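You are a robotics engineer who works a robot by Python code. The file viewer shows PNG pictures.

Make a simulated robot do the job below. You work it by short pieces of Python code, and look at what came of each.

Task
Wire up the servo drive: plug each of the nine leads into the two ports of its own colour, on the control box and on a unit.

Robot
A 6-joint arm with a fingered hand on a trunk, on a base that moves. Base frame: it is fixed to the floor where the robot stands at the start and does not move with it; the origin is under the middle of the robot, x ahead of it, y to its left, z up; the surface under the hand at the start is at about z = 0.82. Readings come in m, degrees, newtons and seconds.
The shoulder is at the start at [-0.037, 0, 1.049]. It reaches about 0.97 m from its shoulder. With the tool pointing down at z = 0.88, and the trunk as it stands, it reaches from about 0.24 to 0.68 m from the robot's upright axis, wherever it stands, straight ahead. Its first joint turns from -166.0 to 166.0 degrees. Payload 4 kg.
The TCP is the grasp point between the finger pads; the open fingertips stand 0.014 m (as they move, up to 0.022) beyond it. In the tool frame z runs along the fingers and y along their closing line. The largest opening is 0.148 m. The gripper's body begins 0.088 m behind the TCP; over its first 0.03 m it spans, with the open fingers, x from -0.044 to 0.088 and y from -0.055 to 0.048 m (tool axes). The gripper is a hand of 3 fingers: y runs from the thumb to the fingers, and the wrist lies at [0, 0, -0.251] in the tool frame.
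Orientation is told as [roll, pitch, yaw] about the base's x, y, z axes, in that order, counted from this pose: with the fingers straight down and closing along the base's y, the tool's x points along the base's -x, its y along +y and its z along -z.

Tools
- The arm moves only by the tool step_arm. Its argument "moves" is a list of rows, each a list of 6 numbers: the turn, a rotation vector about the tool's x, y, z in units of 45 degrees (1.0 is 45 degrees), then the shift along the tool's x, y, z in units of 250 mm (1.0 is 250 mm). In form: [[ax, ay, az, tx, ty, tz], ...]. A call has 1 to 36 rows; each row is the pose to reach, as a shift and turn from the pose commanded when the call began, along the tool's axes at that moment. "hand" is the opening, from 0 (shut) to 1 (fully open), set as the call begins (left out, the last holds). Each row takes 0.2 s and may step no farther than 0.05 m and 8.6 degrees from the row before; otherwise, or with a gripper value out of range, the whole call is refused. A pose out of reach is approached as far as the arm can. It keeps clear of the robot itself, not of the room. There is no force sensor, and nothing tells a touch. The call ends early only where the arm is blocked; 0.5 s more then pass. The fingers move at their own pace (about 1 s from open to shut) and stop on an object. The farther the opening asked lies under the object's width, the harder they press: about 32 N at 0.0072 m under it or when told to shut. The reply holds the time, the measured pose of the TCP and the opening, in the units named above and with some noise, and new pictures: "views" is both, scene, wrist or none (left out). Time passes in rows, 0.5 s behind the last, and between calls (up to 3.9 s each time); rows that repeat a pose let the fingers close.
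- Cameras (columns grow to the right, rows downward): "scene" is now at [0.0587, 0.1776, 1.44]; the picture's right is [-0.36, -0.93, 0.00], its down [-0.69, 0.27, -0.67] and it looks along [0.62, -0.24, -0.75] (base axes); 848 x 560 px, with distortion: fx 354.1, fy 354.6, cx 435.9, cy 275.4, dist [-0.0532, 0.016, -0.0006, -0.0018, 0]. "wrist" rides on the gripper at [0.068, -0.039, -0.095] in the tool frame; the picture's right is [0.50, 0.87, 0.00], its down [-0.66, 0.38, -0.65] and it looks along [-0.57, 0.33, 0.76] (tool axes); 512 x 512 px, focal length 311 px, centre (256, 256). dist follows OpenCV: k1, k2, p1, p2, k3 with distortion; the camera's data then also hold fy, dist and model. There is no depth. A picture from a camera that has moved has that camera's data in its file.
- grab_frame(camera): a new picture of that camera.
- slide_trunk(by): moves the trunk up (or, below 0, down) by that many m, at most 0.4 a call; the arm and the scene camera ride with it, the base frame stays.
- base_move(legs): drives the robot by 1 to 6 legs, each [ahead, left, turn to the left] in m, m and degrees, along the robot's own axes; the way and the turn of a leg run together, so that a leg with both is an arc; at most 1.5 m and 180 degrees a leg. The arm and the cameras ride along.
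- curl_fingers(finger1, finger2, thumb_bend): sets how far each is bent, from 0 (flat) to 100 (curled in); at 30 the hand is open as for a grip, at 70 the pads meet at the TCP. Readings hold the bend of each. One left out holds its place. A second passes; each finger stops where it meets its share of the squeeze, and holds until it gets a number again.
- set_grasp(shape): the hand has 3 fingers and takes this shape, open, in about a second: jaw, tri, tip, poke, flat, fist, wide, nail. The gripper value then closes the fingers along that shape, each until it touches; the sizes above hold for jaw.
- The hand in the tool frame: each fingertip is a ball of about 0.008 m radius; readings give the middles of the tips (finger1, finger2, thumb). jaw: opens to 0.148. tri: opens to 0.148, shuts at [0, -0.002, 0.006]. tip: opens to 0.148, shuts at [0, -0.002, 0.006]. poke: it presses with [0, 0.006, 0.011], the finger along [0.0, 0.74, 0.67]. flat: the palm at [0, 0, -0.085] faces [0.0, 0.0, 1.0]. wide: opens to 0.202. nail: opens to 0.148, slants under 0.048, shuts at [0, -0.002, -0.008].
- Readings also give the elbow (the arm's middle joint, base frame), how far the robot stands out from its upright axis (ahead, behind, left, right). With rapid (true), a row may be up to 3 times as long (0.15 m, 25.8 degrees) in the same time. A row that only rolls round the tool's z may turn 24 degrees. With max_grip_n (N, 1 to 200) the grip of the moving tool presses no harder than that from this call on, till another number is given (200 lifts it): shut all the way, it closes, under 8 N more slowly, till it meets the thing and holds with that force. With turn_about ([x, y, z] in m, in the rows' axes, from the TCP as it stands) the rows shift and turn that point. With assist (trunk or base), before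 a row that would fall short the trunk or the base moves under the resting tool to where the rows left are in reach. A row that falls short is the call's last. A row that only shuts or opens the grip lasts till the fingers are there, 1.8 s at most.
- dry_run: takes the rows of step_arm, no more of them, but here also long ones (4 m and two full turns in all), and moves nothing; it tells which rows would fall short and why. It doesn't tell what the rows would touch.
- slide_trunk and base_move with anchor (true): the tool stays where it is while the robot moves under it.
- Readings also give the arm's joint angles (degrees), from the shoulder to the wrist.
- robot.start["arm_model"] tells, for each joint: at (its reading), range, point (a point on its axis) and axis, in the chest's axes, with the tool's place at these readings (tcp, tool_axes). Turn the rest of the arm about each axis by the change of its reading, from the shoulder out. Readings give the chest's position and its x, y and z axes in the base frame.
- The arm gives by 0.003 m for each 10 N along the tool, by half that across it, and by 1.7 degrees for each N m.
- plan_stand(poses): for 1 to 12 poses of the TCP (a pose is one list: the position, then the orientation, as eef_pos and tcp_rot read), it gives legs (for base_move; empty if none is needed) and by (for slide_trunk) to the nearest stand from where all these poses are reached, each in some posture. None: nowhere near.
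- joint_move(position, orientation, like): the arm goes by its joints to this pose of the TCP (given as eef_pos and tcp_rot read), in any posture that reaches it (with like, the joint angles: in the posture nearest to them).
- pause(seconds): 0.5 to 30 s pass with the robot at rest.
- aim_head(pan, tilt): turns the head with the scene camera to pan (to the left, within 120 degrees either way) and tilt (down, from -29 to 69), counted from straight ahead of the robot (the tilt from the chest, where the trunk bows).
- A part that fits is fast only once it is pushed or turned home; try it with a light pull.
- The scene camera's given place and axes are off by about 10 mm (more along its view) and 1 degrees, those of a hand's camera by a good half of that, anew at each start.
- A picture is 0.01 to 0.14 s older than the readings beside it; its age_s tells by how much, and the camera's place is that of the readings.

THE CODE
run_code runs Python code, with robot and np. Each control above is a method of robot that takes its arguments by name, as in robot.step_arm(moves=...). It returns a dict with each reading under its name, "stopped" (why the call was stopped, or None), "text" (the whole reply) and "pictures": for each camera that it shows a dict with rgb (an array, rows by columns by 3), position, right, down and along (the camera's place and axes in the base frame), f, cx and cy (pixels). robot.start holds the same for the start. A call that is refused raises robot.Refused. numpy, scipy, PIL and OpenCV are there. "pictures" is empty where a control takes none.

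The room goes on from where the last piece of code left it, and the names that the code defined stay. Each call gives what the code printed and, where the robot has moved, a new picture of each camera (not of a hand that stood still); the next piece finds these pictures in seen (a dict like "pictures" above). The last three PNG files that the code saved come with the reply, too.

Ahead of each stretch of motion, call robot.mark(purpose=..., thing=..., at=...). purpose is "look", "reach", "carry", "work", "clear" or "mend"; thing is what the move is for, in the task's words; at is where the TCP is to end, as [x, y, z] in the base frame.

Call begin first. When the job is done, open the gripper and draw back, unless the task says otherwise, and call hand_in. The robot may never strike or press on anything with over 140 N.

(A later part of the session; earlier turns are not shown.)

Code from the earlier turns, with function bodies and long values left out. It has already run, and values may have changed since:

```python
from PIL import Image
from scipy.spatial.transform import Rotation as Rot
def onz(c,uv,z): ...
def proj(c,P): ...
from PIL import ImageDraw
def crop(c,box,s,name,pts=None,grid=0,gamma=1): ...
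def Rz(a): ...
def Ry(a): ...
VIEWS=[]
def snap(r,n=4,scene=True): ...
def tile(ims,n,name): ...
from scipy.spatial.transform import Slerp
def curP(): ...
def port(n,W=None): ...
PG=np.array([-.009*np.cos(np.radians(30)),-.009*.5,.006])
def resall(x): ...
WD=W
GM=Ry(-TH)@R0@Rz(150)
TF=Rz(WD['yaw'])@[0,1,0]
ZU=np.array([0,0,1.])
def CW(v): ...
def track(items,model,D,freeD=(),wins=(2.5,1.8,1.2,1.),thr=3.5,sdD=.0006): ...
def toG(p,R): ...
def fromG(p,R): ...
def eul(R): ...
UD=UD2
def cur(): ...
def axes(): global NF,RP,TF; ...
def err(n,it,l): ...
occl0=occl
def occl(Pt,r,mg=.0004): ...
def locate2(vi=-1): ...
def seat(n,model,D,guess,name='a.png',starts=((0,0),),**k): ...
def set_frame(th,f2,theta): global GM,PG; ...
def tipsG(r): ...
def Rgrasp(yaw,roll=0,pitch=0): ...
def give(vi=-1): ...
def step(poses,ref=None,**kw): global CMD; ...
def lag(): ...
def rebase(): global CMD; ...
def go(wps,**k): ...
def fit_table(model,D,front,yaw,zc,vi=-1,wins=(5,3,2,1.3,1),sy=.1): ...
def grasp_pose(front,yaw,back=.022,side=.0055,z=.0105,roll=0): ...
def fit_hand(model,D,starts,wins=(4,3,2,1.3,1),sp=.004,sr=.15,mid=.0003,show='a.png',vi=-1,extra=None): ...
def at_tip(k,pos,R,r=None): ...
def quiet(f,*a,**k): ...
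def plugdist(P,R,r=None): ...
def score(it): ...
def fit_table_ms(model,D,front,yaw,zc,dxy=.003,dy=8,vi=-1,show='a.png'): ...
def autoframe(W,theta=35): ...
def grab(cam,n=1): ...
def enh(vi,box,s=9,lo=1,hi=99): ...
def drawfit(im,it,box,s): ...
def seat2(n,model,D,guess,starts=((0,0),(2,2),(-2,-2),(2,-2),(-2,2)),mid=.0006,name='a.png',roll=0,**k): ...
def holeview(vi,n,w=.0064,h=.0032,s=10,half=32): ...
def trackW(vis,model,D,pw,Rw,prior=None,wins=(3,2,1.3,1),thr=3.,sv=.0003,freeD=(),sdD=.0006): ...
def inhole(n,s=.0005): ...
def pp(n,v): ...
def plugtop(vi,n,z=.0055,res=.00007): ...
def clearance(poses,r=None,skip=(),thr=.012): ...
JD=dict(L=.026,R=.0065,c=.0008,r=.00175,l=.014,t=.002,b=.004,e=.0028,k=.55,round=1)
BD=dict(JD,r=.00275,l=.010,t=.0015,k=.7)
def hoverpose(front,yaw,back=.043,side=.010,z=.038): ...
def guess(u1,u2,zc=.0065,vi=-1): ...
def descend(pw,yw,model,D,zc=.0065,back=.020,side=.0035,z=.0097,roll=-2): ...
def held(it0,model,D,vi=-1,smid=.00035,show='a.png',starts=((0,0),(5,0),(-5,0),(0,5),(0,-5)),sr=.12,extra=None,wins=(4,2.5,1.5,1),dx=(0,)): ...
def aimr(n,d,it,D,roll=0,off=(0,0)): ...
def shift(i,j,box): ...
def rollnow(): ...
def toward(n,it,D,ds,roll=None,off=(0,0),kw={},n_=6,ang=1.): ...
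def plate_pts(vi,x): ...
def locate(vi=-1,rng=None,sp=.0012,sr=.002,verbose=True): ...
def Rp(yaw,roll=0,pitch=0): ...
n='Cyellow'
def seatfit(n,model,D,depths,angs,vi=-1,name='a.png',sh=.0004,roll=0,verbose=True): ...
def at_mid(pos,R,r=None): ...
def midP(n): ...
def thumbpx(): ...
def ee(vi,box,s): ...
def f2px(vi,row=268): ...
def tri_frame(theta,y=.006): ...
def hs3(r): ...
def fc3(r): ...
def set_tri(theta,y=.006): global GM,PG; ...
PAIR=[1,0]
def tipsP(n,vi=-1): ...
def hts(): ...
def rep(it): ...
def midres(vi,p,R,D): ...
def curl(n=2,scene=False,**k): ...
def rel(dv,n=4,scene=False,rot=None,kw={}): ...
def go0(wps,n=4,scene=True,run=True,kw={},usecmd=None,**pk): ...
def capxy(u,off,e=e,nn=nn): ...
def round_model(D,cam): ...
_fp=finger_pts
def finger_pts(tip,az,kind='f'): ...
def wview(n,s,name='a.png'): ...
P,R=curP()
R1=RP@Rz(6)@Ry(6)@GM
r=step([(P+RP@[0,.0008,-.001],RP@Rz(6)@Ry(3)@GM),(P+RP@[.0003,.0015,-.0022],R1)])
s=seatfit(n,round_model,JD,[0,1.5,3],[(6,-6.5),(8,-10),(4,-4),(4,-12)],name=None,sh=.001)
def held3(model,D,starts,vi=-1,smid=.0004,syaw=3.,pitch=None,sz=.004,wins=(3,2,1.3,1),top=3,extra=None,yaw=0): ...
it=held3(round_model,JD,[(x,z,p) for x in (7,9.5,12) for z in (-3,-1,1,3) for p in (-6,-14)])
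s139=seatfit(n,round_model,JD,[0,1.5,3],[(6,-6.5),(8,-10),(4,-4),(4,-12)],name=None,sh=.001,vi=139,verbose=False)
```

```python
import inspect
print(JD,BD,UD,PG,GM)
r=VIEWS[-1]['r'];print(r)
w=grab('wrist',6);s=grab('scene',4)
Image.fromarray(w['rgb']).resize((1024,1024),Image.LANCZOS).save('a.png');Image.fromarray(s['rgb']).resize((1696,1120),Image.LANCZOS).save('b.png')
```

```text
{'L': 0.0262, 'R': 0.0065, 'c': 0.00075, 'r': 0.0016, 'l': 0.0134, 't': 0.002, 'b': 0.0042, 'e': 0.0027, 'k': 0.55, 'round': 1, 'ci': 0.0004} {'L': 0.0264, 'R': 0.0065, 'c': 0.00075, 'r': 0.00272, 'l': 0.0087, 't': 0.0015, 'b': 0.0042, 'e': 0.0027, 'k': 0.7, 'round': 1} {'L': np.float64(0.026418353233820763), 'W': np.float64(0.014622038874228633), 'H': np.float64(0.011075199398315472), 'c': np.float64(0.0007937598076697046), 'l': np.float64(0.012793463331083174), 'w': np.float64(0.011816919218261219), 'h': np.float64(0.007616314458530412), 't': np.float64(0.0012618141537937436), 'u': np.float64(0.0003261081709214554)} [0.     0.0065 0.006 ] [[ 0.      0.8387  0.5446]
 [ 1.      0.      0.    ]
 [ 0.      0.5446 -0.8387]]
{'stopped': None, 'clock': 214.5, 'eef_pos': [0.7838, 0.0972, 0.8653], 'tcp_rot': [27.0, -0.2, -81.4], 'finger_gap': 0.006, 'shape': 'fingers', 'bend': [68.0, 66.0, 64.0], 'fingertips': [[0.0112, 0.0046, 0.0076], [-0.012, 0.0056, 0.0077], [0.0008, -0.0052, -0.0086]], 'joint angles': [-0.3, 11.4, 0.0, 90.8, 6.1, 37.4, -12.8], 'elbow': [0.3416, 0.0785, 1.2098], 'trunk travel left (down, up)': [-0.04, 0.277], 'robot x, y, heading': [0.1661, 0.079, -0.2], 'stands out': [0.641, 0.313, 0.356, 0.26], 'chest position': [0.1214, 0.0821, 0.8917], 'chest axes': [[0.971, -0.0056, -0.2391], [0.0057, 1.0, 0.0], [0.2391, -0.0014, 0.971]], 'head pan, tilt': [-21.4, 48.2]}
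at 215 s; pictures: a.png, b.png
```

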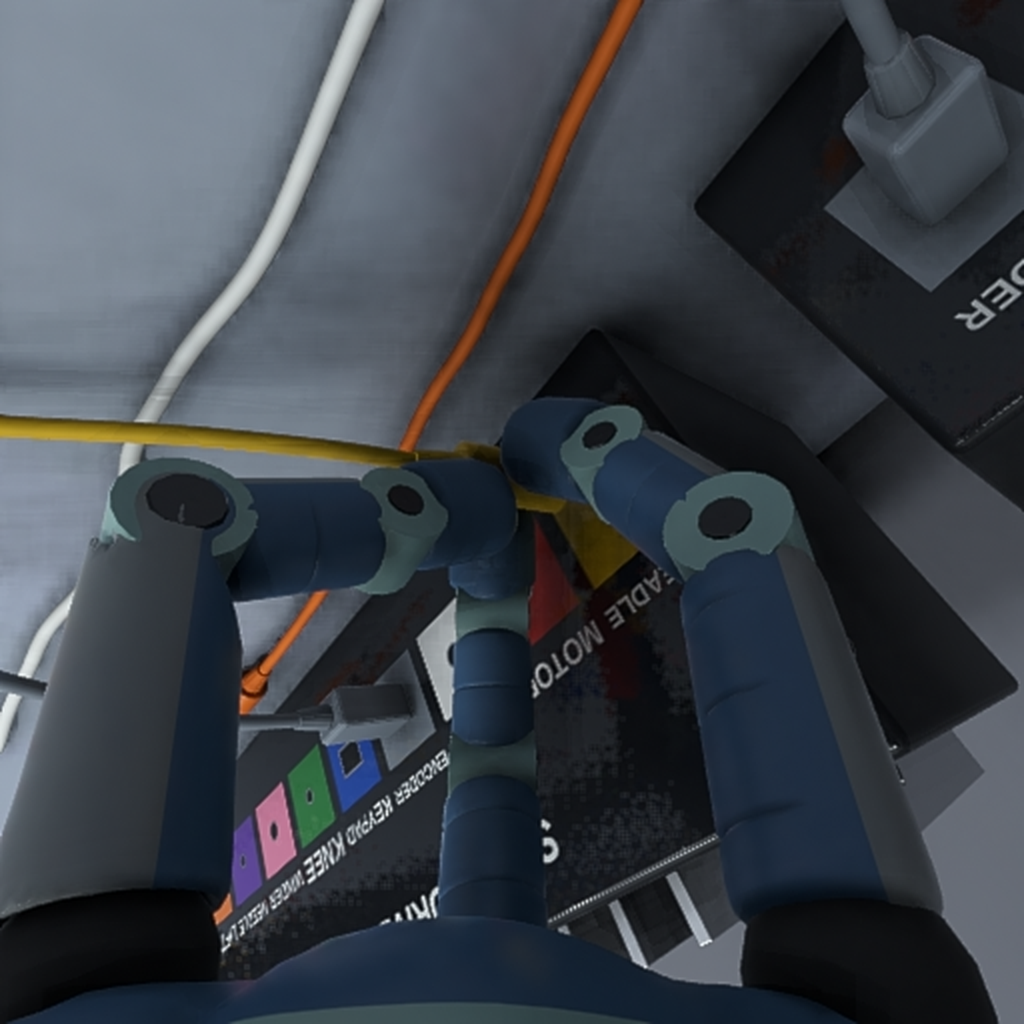

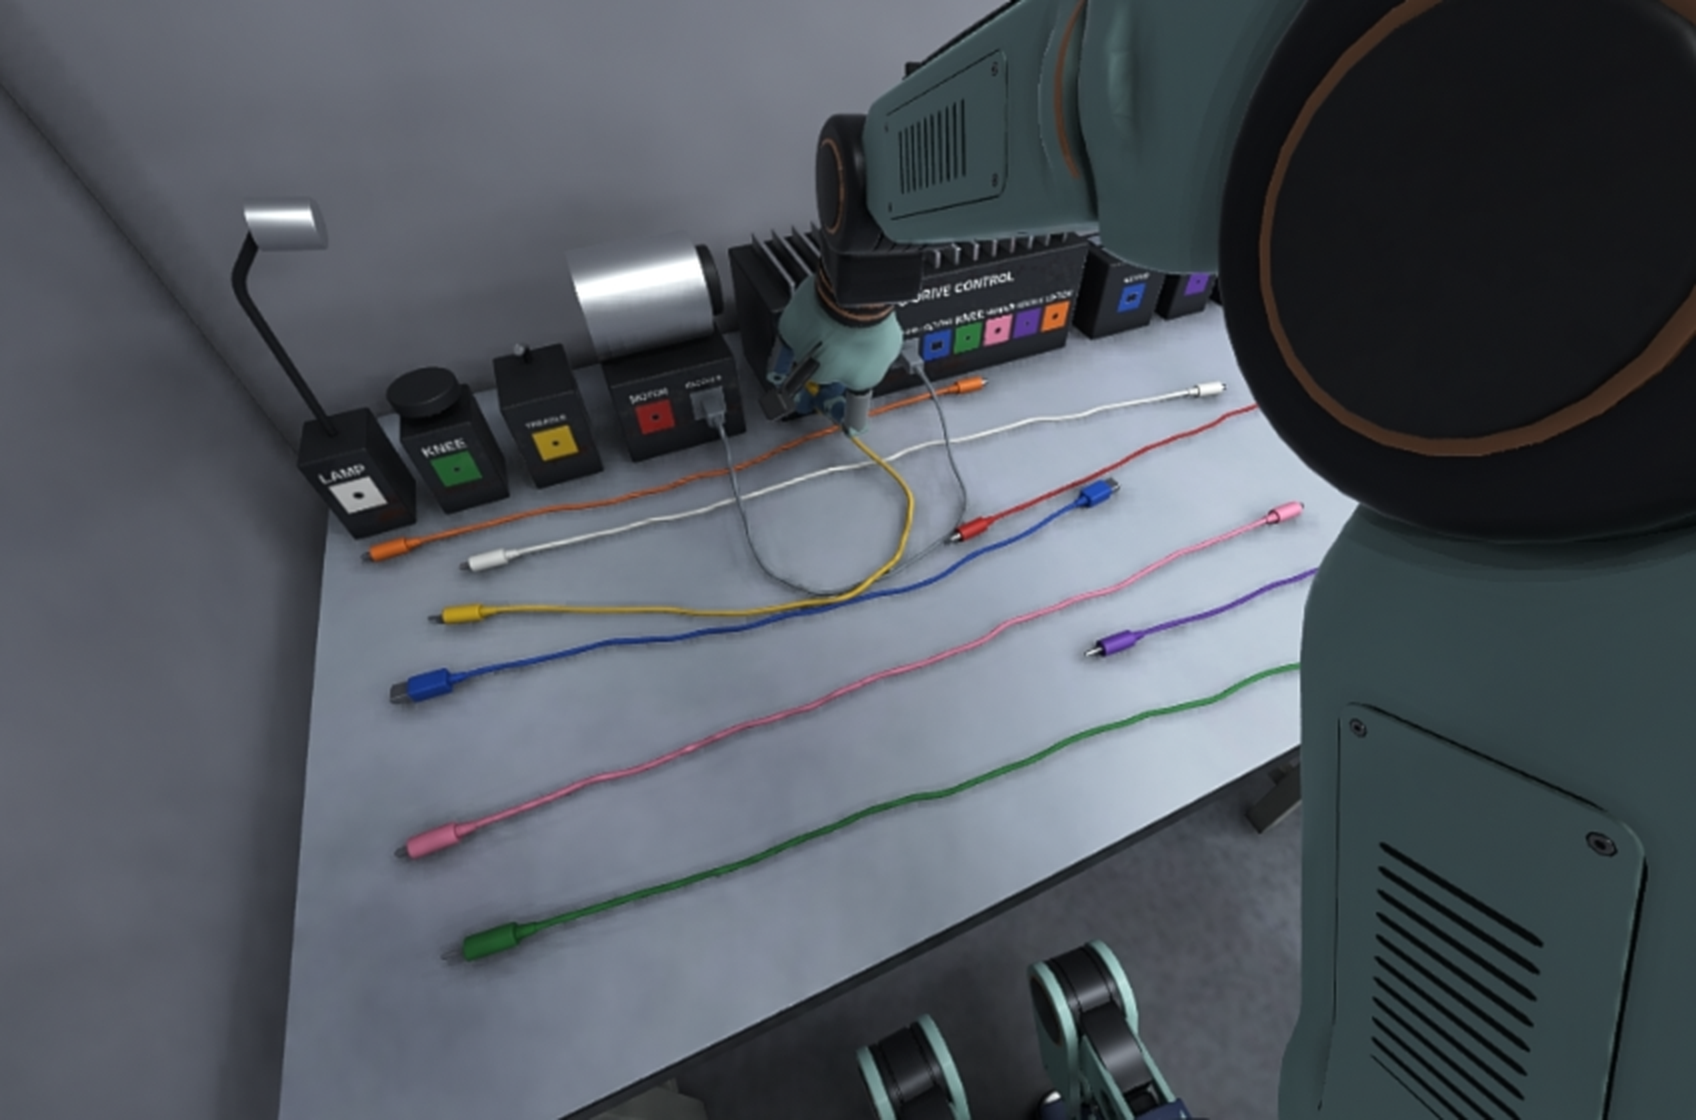

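```python
c=CW(VIEWS[-1])
for nm_,uv in dict(orange=[(313,2),(280,80),(240,165),(205,220),(160,298),(130,340)],white=[(184,2),(160,70),(125,140),(85,188),(65,240)]).items():
    print(nm_,((onz(c,uv,.8227)-port('Cyellow'))@RP*1000).round(0)[:,:2].tolist())
print(tipsP('Cyellow'),eul(RP.T@curP()[1]@GM.T))
tile([crop(c,(170,190,310,290),7,None,gamma=.6,grid=20),crop(c,(400,0,512,120),7,None,gamma=.6,grid=20)],2,'a.png')
```

```text
orange [[-44.0, 77.0], [-38.0, 51.0], [-29.0, 11.0], [-27.0, -27.0], [-19.0, -103.0], [-17.0, -161.0]]
white [[-83.0, 52.0], [-81.0, 32.0], [-82.0, 2.0], [-88.0, -25.0], [-88.0, -57.0]]
[[-27.6   8.2  -5.4]
 [-24.2 -14.8  -5. ]
 [-42.5  -3.8   4.6]] [-0.1  6.   6.1]
at 215 s; pictures: a.png
```

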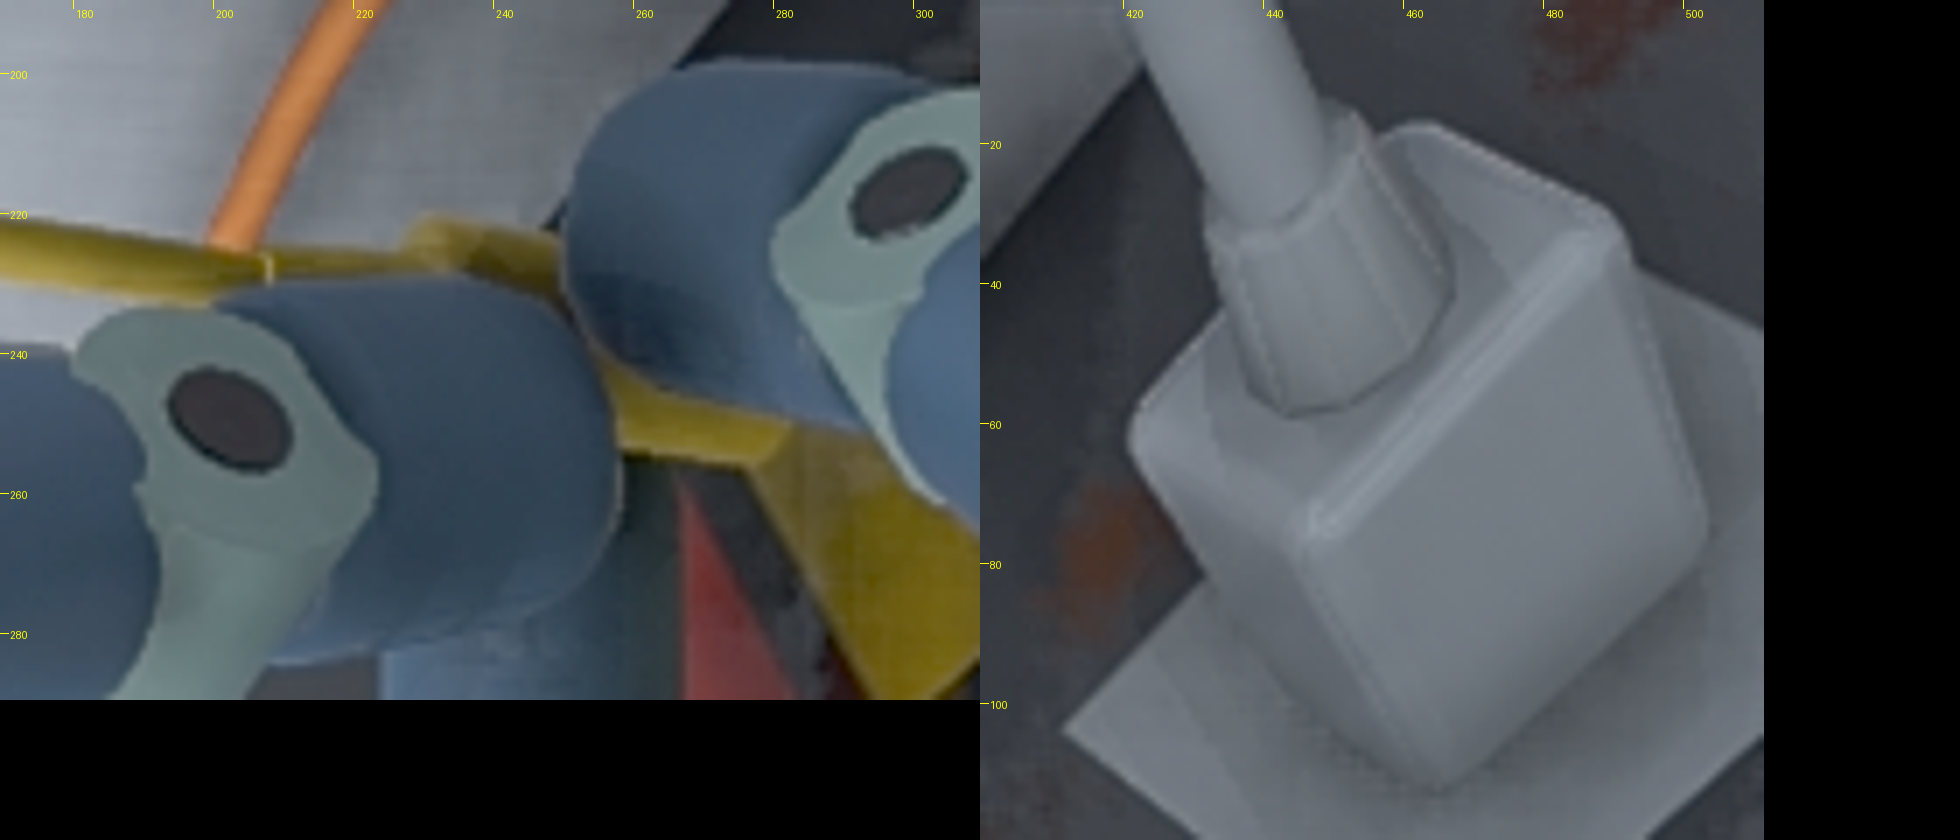

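```python
P,R=curP()
for x in(-52,-56):
  for pt in(-6,-9,0,7):
    print(x,pt,end=' ');clearance([(pp('Cyellow',(x,0,8.8-45.1)),Rp(3,0,pt))],thr=.015)
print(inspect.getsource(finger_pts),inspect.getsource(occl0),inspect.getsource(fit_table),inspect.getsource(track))
```

```text
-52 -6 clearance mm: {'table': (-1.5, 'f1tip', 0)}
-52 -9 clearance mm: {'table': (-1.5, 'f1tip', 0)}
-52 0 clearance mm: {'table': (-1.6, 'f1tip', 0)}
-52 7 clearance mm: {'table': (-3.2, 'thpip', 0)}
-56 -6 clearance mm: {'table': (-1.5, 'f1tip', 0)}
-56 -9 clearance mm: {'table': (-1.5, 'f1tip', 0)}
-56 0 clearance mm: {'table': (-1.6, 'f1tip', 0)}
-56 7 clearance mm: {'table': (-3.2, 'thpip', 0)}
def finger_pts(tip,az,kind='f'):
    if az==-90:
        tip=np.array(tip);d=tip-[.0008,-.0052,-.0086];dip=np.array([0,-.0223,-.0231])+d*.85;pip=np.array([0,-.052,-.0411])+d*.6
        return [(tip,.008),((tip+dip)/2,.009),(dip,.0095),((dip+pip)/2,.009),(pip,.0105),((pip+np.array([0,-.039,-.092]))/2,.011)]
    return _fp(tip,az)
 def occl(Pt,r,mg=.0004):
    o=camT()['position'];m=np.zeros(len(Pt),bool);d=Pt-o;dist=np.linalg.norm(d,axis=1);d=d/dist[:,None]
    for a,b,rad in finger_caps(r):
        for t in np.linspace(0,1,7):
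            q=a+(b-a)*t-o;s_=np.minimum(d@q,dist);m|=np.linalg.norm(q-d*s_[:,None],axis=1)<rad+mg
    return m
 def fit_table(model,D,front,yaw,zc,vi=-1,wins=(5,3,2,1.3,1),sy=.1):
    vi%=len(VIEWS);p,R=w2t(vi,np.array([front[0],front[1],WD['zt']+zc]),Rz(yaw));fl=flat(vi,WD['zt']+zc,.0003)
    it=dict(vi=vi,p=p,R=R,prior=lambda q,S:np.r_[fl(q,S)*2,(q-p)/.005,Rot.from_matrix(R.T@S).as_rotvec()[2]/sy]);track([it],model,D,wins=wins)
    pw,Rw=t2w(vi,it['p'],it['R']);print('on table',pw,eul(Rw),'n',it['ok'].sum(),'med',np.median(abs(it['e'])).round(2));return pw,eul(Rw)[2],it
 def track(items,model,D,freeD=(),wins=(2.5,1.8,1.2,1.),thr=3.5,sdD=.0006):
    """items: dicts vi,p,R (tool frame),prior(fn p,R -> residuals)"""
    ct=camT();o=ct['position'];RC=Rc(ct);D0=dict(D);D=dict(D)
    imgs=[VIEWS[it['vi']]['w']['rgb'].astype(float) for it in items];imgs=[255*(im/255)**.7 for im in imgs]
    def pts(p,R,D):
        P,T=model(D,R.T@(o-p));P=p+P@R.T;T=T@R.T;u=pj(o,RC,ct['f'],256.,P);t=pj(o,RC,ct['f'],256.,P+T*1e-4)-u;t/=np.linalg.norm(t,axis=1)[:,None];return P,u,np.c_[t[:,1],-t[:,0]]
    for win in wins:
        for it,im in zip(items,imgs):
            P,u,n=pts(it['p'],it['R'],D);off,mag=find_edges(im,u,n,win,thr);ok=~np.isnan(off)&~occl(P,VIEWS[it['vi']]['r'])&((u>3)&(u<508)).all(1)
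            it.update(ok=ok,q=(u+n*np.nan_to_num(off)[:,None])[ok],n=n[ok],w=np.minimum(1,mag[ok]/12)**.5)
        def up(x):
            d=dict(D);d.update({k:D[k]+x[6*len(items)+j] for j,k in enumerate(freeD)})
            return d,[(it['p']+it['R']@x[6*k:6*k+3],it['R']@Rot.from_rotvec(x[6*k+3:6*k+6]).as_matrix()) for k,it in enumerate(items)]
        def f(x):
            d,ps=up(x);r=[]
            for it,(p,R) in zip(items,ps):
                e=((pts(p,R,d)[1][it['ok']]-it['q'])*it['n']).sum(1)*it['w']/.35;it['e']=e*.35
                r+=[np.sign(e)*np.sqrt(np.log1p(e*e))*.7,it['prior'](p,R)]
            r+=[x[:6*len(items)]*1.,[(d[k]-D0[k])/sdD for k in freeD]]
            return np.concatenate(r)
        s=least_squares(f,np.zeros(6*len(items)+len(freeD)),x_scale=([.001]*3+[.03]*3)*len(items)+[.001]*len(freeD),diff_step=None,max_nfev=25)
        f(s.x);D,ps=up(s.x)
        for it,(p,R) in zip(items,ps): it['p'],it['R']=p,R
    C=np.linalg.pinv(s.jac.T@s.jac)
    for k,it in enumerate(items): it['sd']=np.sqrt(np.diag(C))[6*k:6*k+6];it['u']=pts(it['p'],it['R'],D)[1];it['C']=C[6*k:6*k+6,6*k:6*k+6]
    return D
at 215 s; pictures: none, as the robot has not moved
```

```python
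GM=tri_frame(35)[1];PG=np.array([0,.0051,.0076])
print(tipsG(VIEWS[-1]['r']),eul(RP.T@curP()[1]@GM.T))
rebase()
dst=pp('Cyellow',(-53,-2,9.4-45.1))
robot.mark(purpose='mend',thing='yellow lead plug',at=[float(x) for x in dst])
v=go([(pp('Cyellow',(-38,-3,-12)),Rp(5,0,-9)),(pp('Cyellow',(-52,-2,-28)),Rp(5,0,-11)),(dst,Rp(5,0,-11))],vmax=.012,scene=False)
print(hts());crop(CW(v),(150,170,340,310),5,'a.png',gamma=.6,grid=20)
```

```text
[[ -0.4  11.2  -0.3]
 [  0.5 -12.    0.2]
 [-17.7   0.8   7.4]] [-0.1  8.   6.1]
clearance mm: {'table': (1.2, 'f1tip', 5)}
6 rows; q min [ -1.  10.  91.   5.  35. -13.] max [ -0.  11.  96.   6.  37. -11.] err 0.0
locate 141 {'Cred': 20, 'Ugrey': 4, 'Cwhite': 22} [-0.32 -0.07 -1.69] [ 0.04 -0.02  0.  ] 0.08
miss mm [ 0.2 -0.1 -0.9] deg [ 0.   0.  -0.2] lag [ 0.2 -0.1 -0.9] bend [68.0, 66.0, 64.0] tips [[-1.0, 11.0, 0.7], [1.6, -12.7, 0.8], [-17.7, 0.8, 7.4]]
[ 9.3  8.9 19.1]
at 216 s; pictures: scene, wrist, a.png
```

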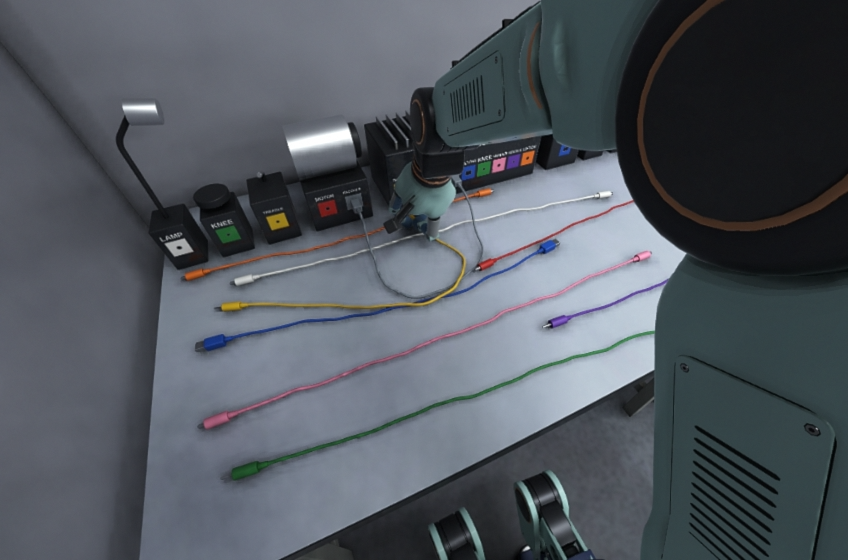

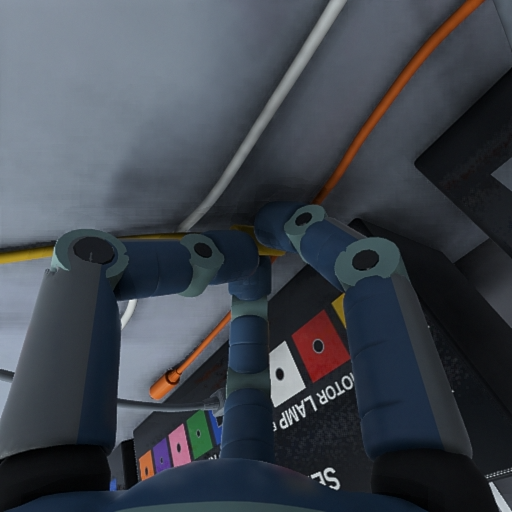

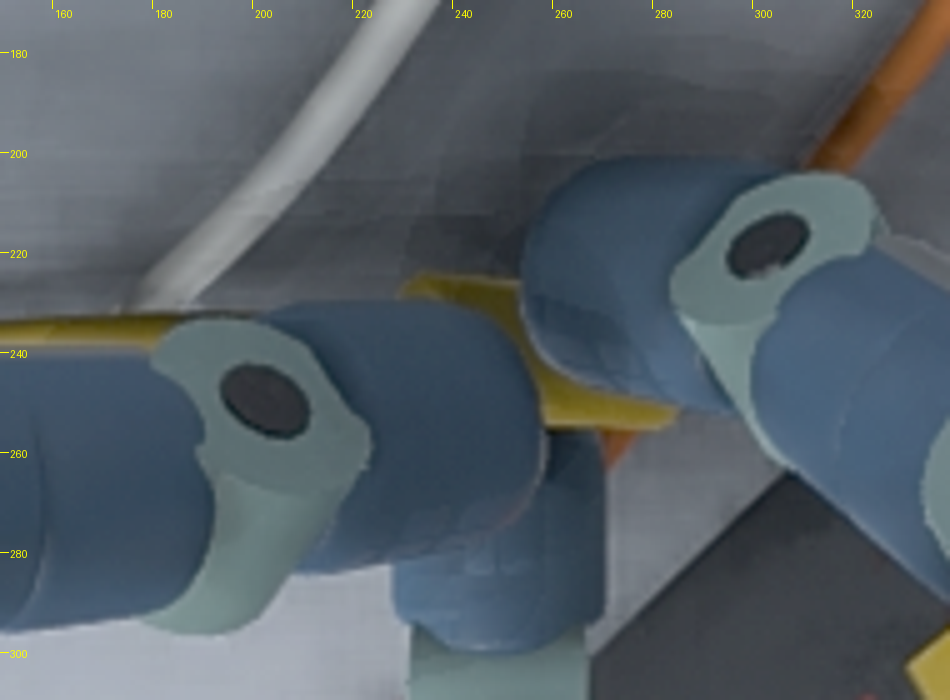

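```python
v=curl(finger1=61.5,finger2=61.5,n=8)
print(hts());crop(CW(v),(170,170,350,300),5,'b.png',gamma=.6,grid=20)
P,R=curP();pw,yw,it=fit_table_ms(round_model,JD,(P+RP@[.014,0,0])[:2],2.68+5,.0065,dxy=.002,dy=5)
print(((pw-port('Cyellow'))@RP*1000).round(1));rep(it)
```

```text
locate 142 {'Cyellow': 2, 'Cred': 29, 'Ugrey': 4, 'Cwhite': 22} [-0.34 -0.12 -1.7 ] [ 0.04 -0.02 -0.  ] 0.09
bend [62.0, 61.0, 64.0] tips [[3.3, 20.3, 3.5], [6.0, -20.4, 3.2], [-16.9, -0.3, 8.1]] lag [ 0.1 -0.3 -1.4]
[10.8 10.  19.2]
on table [0.7798 0.1006 0.8275] 13.3 scores [37, 37, 37, 37, 16, 37, 38] sd [0.2  0.18] 0.5
[-38.7  -0.1 -38.6]
142 G [14.4  1.   1.2] [ -1.2 -11.    6. ] n 47 sc 38 med 0.27 f1,f2,th in plug [[-8.4, 20.3, 4.4], [-10.0, -20.5, 3.5], [-29.4, 1.7, 12.7]]
at 217 s; pictures: scene, wrist, b.png, a.png
```

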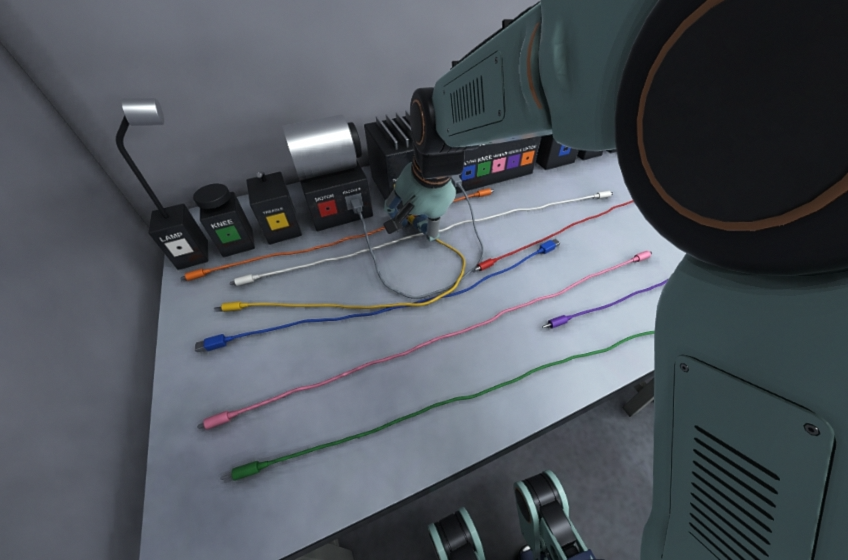

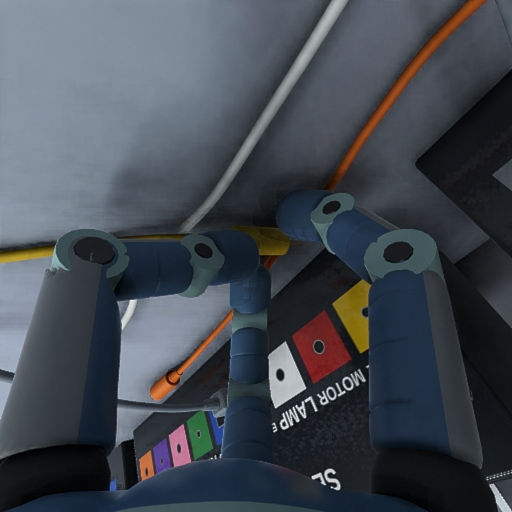

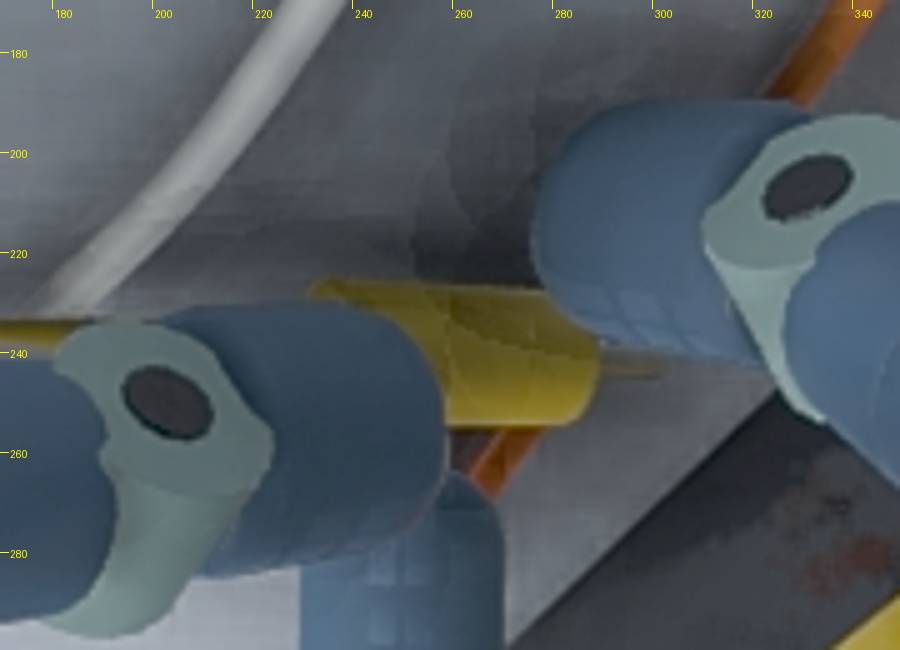

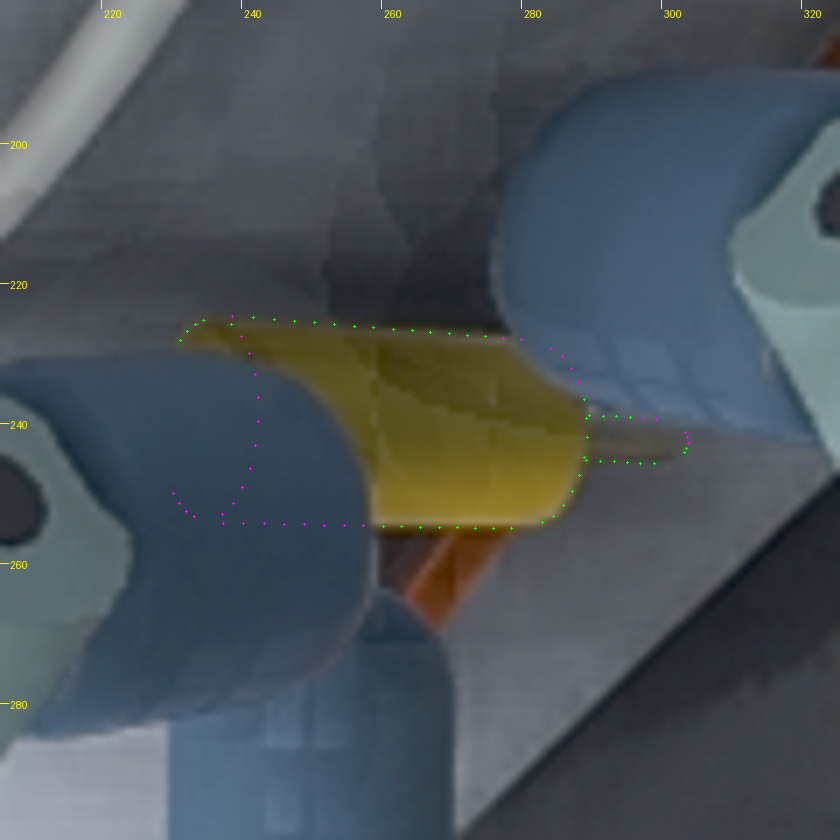

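```python
rebase()
g=grasp_pose(pw,yw,back=.0165,side=0,z=.0086)
P,R=curP();Rm=Slerp([0,1],Rot.from_matrix([R,g[1]]))(.35).as_matrix()
mid=(g[0]+[0,0,.0022]-Rz(yw)[:,0]*.0005,Rm)
robot.mark(purpose='reach',thing='yellow lead plug',at=[float(x) for x in g[0]])
clearance([mid,g])
r=step([mid,(g[0]+[0,0,.001]-Rz(yw)[:,0]*.0005,Slerp([0,1],Rot.from_matrix([R,g[1]]))(.75).as_matrix()),g]);v=snap(r,6,False);locate()
print('miss',(RP.T@(curP()[0]-g[0])*1000).round(1),lag(),hts(),tipsG(r).tolist())
pw,yw,it=fit_table_ms(round_model,JD,pw[:2],yw,.0065,dxy=.002,dy=5)
print(((pw-port('Cyellow'))@RP*1000).round(1));rep(it)
```

```text
clearance mm: {'table': (3.8, 'f2tip', 1)}
locate 143 {'Cred': 33, 'Cgrey': 2, 'Cyellow': 5, 'Ugrey': 14, 'Cwhite': 19} [ 0.5   0.43 -0.46] [ 0.06 -0.    0.08] 0.09
miss [ 0.5 -0.3  0.9] [ 0.5 -0.3  0.9] [14.5 14.8 16.4] [[5.0, 21.3, 4.9], [4.8, -20.7, 5.4], [-16.9, 0.2, 6.9]]
on table [0.7799 0.1001 0.8275] 20.7 scores [26, 26, 22, 17, 34, 34, 20] sd [0.29 0.22] 0.5
[-38.7  -0.5 -38.6]
143 G [16.  -0.2 -3. ] [-0.1  0.1  7.1] n 39 sc 34 med 0.14 f1,f2,th in plug [[-8.3, 22.7, 7.9], [-13.7, -19.0, 8.3], [-32.7, 4.4, 9.8]]
at 218 s; pictures: scene, wrist, a.png
```

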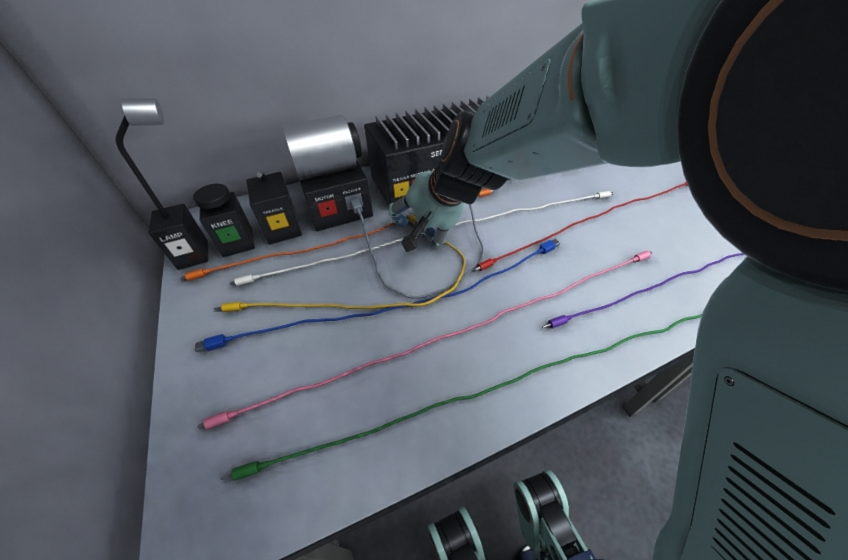

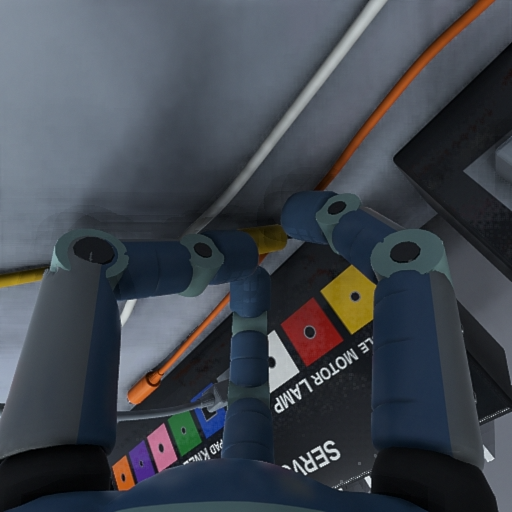

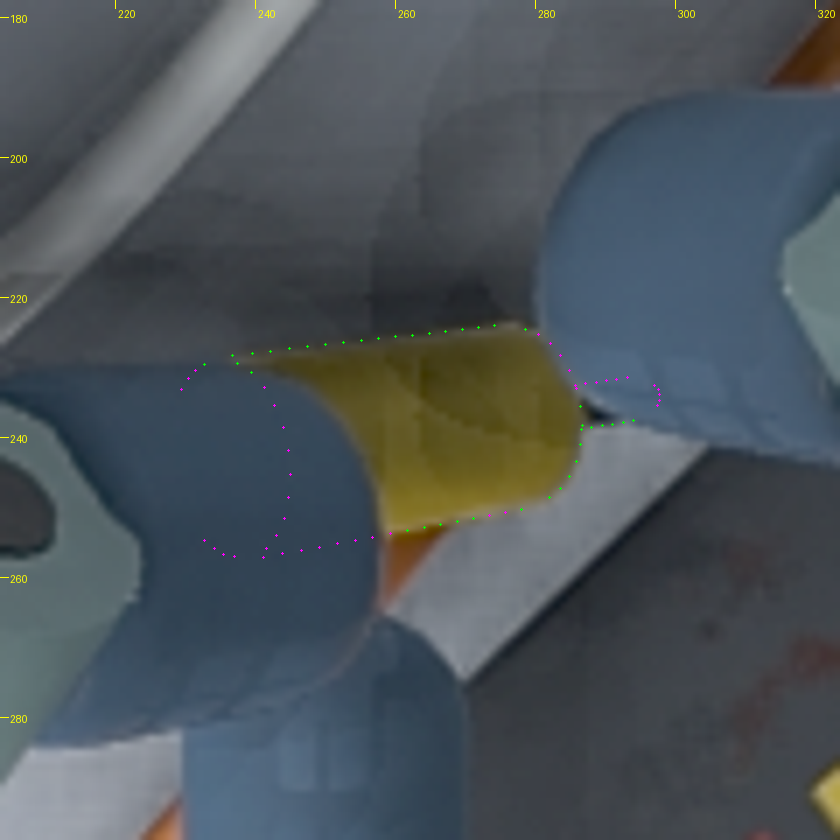

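```python
GM=tri_frame(31)[1];print(tipsG(VIEWS[-1]['r']))
rebase()
g=grasp_pose(pw,yw-1,back=.0163,side=0,z=.0083)
P,R=curP();Rm=Slerp([0,1],Rot.from_matrix([R,g[1]]))(.6).as_matrix()
r=step([((P+g[0])/2+[0,0,.0008],Rm),g]);v=snap(r,6,False);locate()
print('miss',(RP.T@(curP()[0]-g[0])*1000).round(1),lag(),hts(),tipsG(r).tolist())
pw,yw,it=fit_table_ms(round_model,JD,pw[:2],yw,.0065,dxy=.002,dy=5)
print(((pw-port('Cyellow'))@RP*1000).round(1));rep(it)
```

```text
[[  5.3  21.3   4.6]
 [  5.1 -20.7   5.1]
 [-16.4   0.2   8.1]]
locate 144 {'Cred': 36, 'Cgrey': 7, 'Cyellow': 7, 'Ugrey': 15, 'Cwhite': 13} [0.85 0.4  0.16] [0.   0.02 0.01] 0.08
miss [-0.3 -0.5 -0.1] [-0.3 -0.5 -0.1] [12.9 13.2 16.2] [[5.3, 21.3, 4.6], [5.1, -20.7, 5.1], [-16.4, 0.2, 8.1]]
on table [0.7801 0.1001 0.8275] 21.4 scores [42, 42, 42, 42, 42, 42, 42] sd [0.27 0.18] 0.4
[-38.5  -0.6 -38.6]
144 G [17.   0.4 -1.7] [-0.3  0.3  2. ] n 51 sc 42 med 0.18 f1,f2,th in plug [[-11.0, 21.3, 6.4], [-12.6, -20.7, 6.7], [-33.4, 0.9, 9.7]]
at 219 s; pictures: scene, wrist, a.png
```

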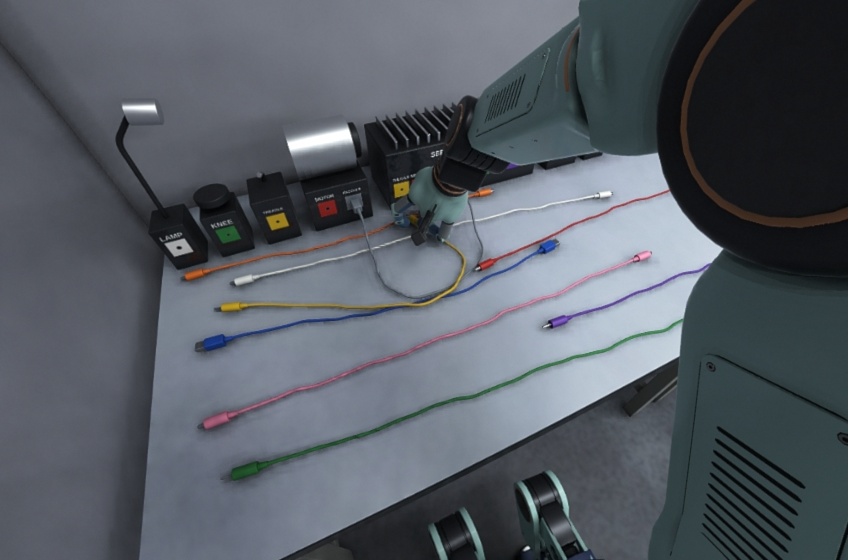

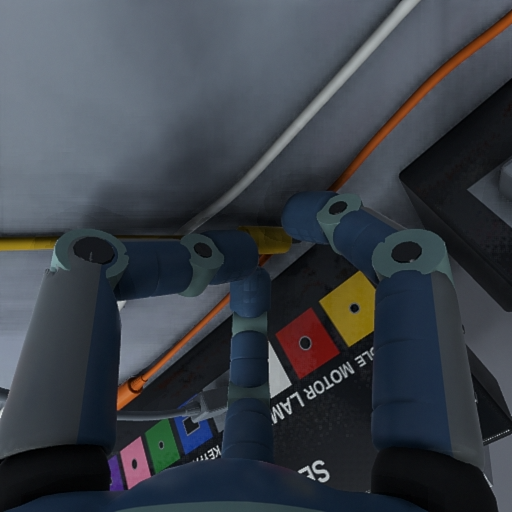

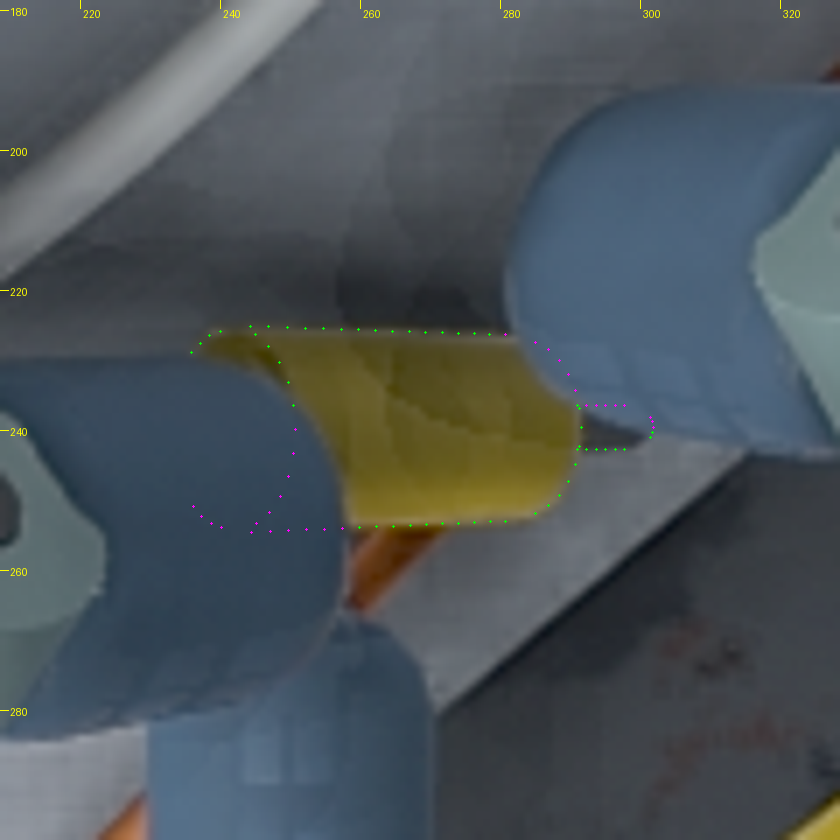

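```python
it0=it
v=curl(finger1=69,finger2=69,n=8)
print(hts())
pw2,yw2,it=fit_table_ms(round_model,JD,pw[:2],yw,.0065,dxy=.0015,dy=4,show='b.png')
print(((pw2-port('Cyellow'))@RP*1000).round(1));rep(it)
```

```text
locate 145 {'Cwhite': 9, 'Cred': 34, 'Ugrey': 14, 'Cgrey': 5} [ 0.53 -0.87  0.12] [-0.01 -0.01  0.03] 0.08
bend [67.0, 67.0, 63.0] tips [[0.4, 12.4, 1.1], [0.8, -12.6, 1.2], [-16.4, 0.2, 8.1]] lag [-0.4 -0.4  0.5]
[ 9.9 10.1 17. ]
on table [0.779  0.1004 0.8275] 21.3 scores [19, 13, 15, 19, 15, 15, 19] sd [0.29 0.27] 0.7
[-39.6  -0.3 -38.6]
145 G [16.   0.9 -2.3] [ 0.1 -0.1  1.9] n 21 sc 19 med 0.09 f1,f2,th in plug [[-15.2, 12.0, 3.4], [-15.7, -13.0, 3.6], [-32.4, 0.4, 10.5]]
at 220 s; pictures: scene, wrist, b.png
```

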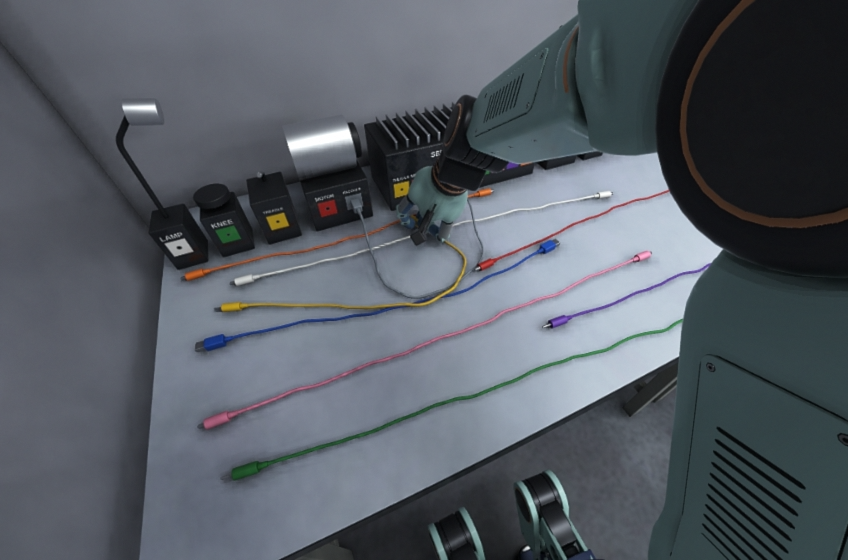

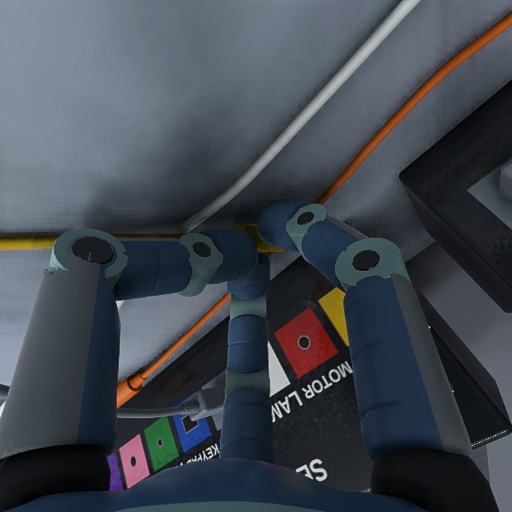

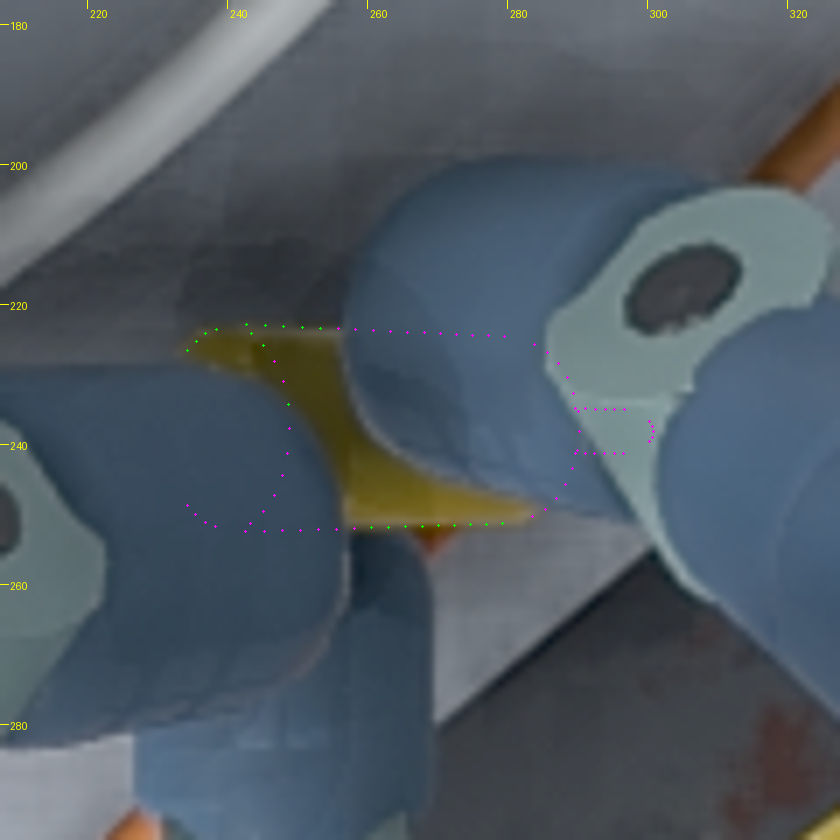

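```python
for th in(24,28,32):
    GM=tri_frame(th)[1]
    for nn in('Cyellow','Cred','Cwhite','Uyellow','Ured','Ugreen','Uwhite'):
        print(th,nn,end=' ');clearance([(pp(nn,(-15.5,0,2)),Rp(0))],thr=.014)
GM=tri_frame(28)[1];print(tipsG(VIEWS[-1]['r']),tipsG(VIEWS[-2]['r']))
```

```text
24 Cyellow clearance mm: {'unit': (3.8, 'f2dip', 0)}
24 Cred clearance mm: {'unit': (3.8, 'f2dip', 0)}
24 Cwhite clearance mm: {'unit': (3.8, 'f2dip', 0), 'Cgrey': (2.6, 'f2dist', 0)}
24 Uyellow clearance mm: {'unit': (3.8, 'f2dip', 0)}
24 Ured clearance mm: {'unit': (3.8, 'f2dip', 0), 'Ugrey': (12.4, 'f2dip', 0)}
24 Ugreen clearance mm: {'unit': (4.0, 'f2dip', 0)}
24 Uwhite clearance mm: {'unit': (3.8, 'f2dip', 0), 'wall': (-15.7, 'cam', 0)}
28 Cyellow clearance mm: {'unit': (5.2, 'f2dip', 0)}
28 Cred clearance mm: {'unit': (5.2, 'f2dip', 0)}
28 Cwhite clearance mm: {'unit': (5.2, 'f2dip', 0), 'Cgrey': (2.6, 'f2dist', 0)}
28 Uyellow clearance mm: {'unit': (5.2, 'f2dip', 0)}
28 Ured clearance mm: {'unit': (5.2, 'f2dip', 0), 'Ugrey': (12.4, 'f2dip', 0)}
28 Ugreen clearance mm: {'unit': (5.4, 'f2dip', 0)}
28 Uwhite clearance mm: {'unit': (5.2, 'f2dip', 0), 'wall': (-15.4, 'cam', 0)}
32 Cyellow clearance mm: {'unit': (6.6, 'f2dist', 0)}
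32 Cred clearance mm: {'unit': (6.6, 'f2dist', 0)}
32 Cwhite clearance mm: {'unit': (6.6, 'f2dist', 0), 'Cgrey': (2.6, 'f2dist', 0)}
32 Uyellow clearance mm: {'unit': (6.6, 'f2dist', 0)}
32 Ured clearance mm: {'unit': (6.6, 'f2dist', 0), 'Ugrey': (12.4, 'f2dip', 0)}
32 Ugreen clearance mm: {'unit': (6.6, 'f2dist', 0)}
32 Uwhite clearance mm: {'unit': (6.6, 'f2dist', 0), 'wall': (-15.2, 'cam', 0)}
[[  0.5  12.4   1. ]
 [  0.9 -12.6   1.1]
 [-16.    0.2   8.9]] [[  5.5  21.3   4.3]
 [  5.4 -20.7   4.8]
 [-16.    0.2   8.9]]
at 220 s; pictures: none, as the robot has not moved
```

```python
v=curl(finger1=64,finger2=64,n=6)
pw,yw,it=fit_table_ms(round_model,JD,pw2[:2],yw2,.0065,dxy=.0015,dy=4,show=None);rep(it)
rebase()
g=grasp_pose(pw,yw-.5,back=.0166,side=0,z=.0070)
P,R=curP();Rm=Slerp([0,1],Rot.from_matrix([R,g[1]]))(.6).as_matrix()
r=step([((P+g[0])/2,Rm),g]);v=snap(r,6,False);locate()
print('miss',(RP.T@(curP()[0]-g[0])*1000).round(1),lag(),hts(),tipsG(r).tolist())
pw,yw,it=fit_table_ms(round_model,JD,pw[:2],yw,.0065,dxy=.002,dy=5)
print(((pw-port('Cyellow'))@RP*1000).round(1));rep(it)
```

```text
locate 146 {'Cred': 36, 'Cgrey': 7, 'Cyellow': 2, 'Ugrey': 15, 'Cwhite': 10} [ 0.55 -0.87  0.1 ] [-0.01 -0.01  0.03] 0.09
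bend [64.0, 64.0, 63.0] tips [[2.7, 15.4, 2.1], [2.8, -15.2, 1.5], [-16.0, 0.2, 8.9]] lag [-0.6 -0.4 -0.1]
on table [0.7797 0.101  0.8275] 22.8 scores [25, 25, 25, 25, 22, 22, 25] sd [0.28 0.27] 0.7
146 G [16.9  1.2 -2.5] [0.3 2.8 3.4] n 30 sc 25 med 0.17 f1,f2,th in plug [[-13.6, 15.0, 3.9], [-15.3, -15.5, 3.4], [-33.5, 1.0, 9.8]]
locate 147 {'Cred': 33, 'Cgrey': 12, 'Cyellow': 3, 'Ugrey': 15, 'Cwhite': 1} [ 1.43 -0.29 -0.  ] [-0.02  0.01 -0.03] 0.06
miss [-0.2  0.7  0.3] [-0.2  0.7  0.3] [10.  11.3 16.2] [[2.4, 15.8, 2.7], [2.9, -15.5, 4.0], [-16.0, 0.2, 8.9]]
on table [0.7795 0.1012 0.8275] 22.7 scores [22, 22, 22, 22, 22, 22, 22] sd [0.27 0.25] 0.6
[-39.    0.5 -38.6]
147 G [16.4 -0.5 -0.9] [0.  0.2 0.3] n 27 sc 22 med 0.18 f1,f2,th in plug [[-13.9, 16.4, 3.5], [-13.6, -14.9, 4.8], [-32.4, 0.9, 9.6]]
at 222 s; pictures: scene, wrist, a.png
```

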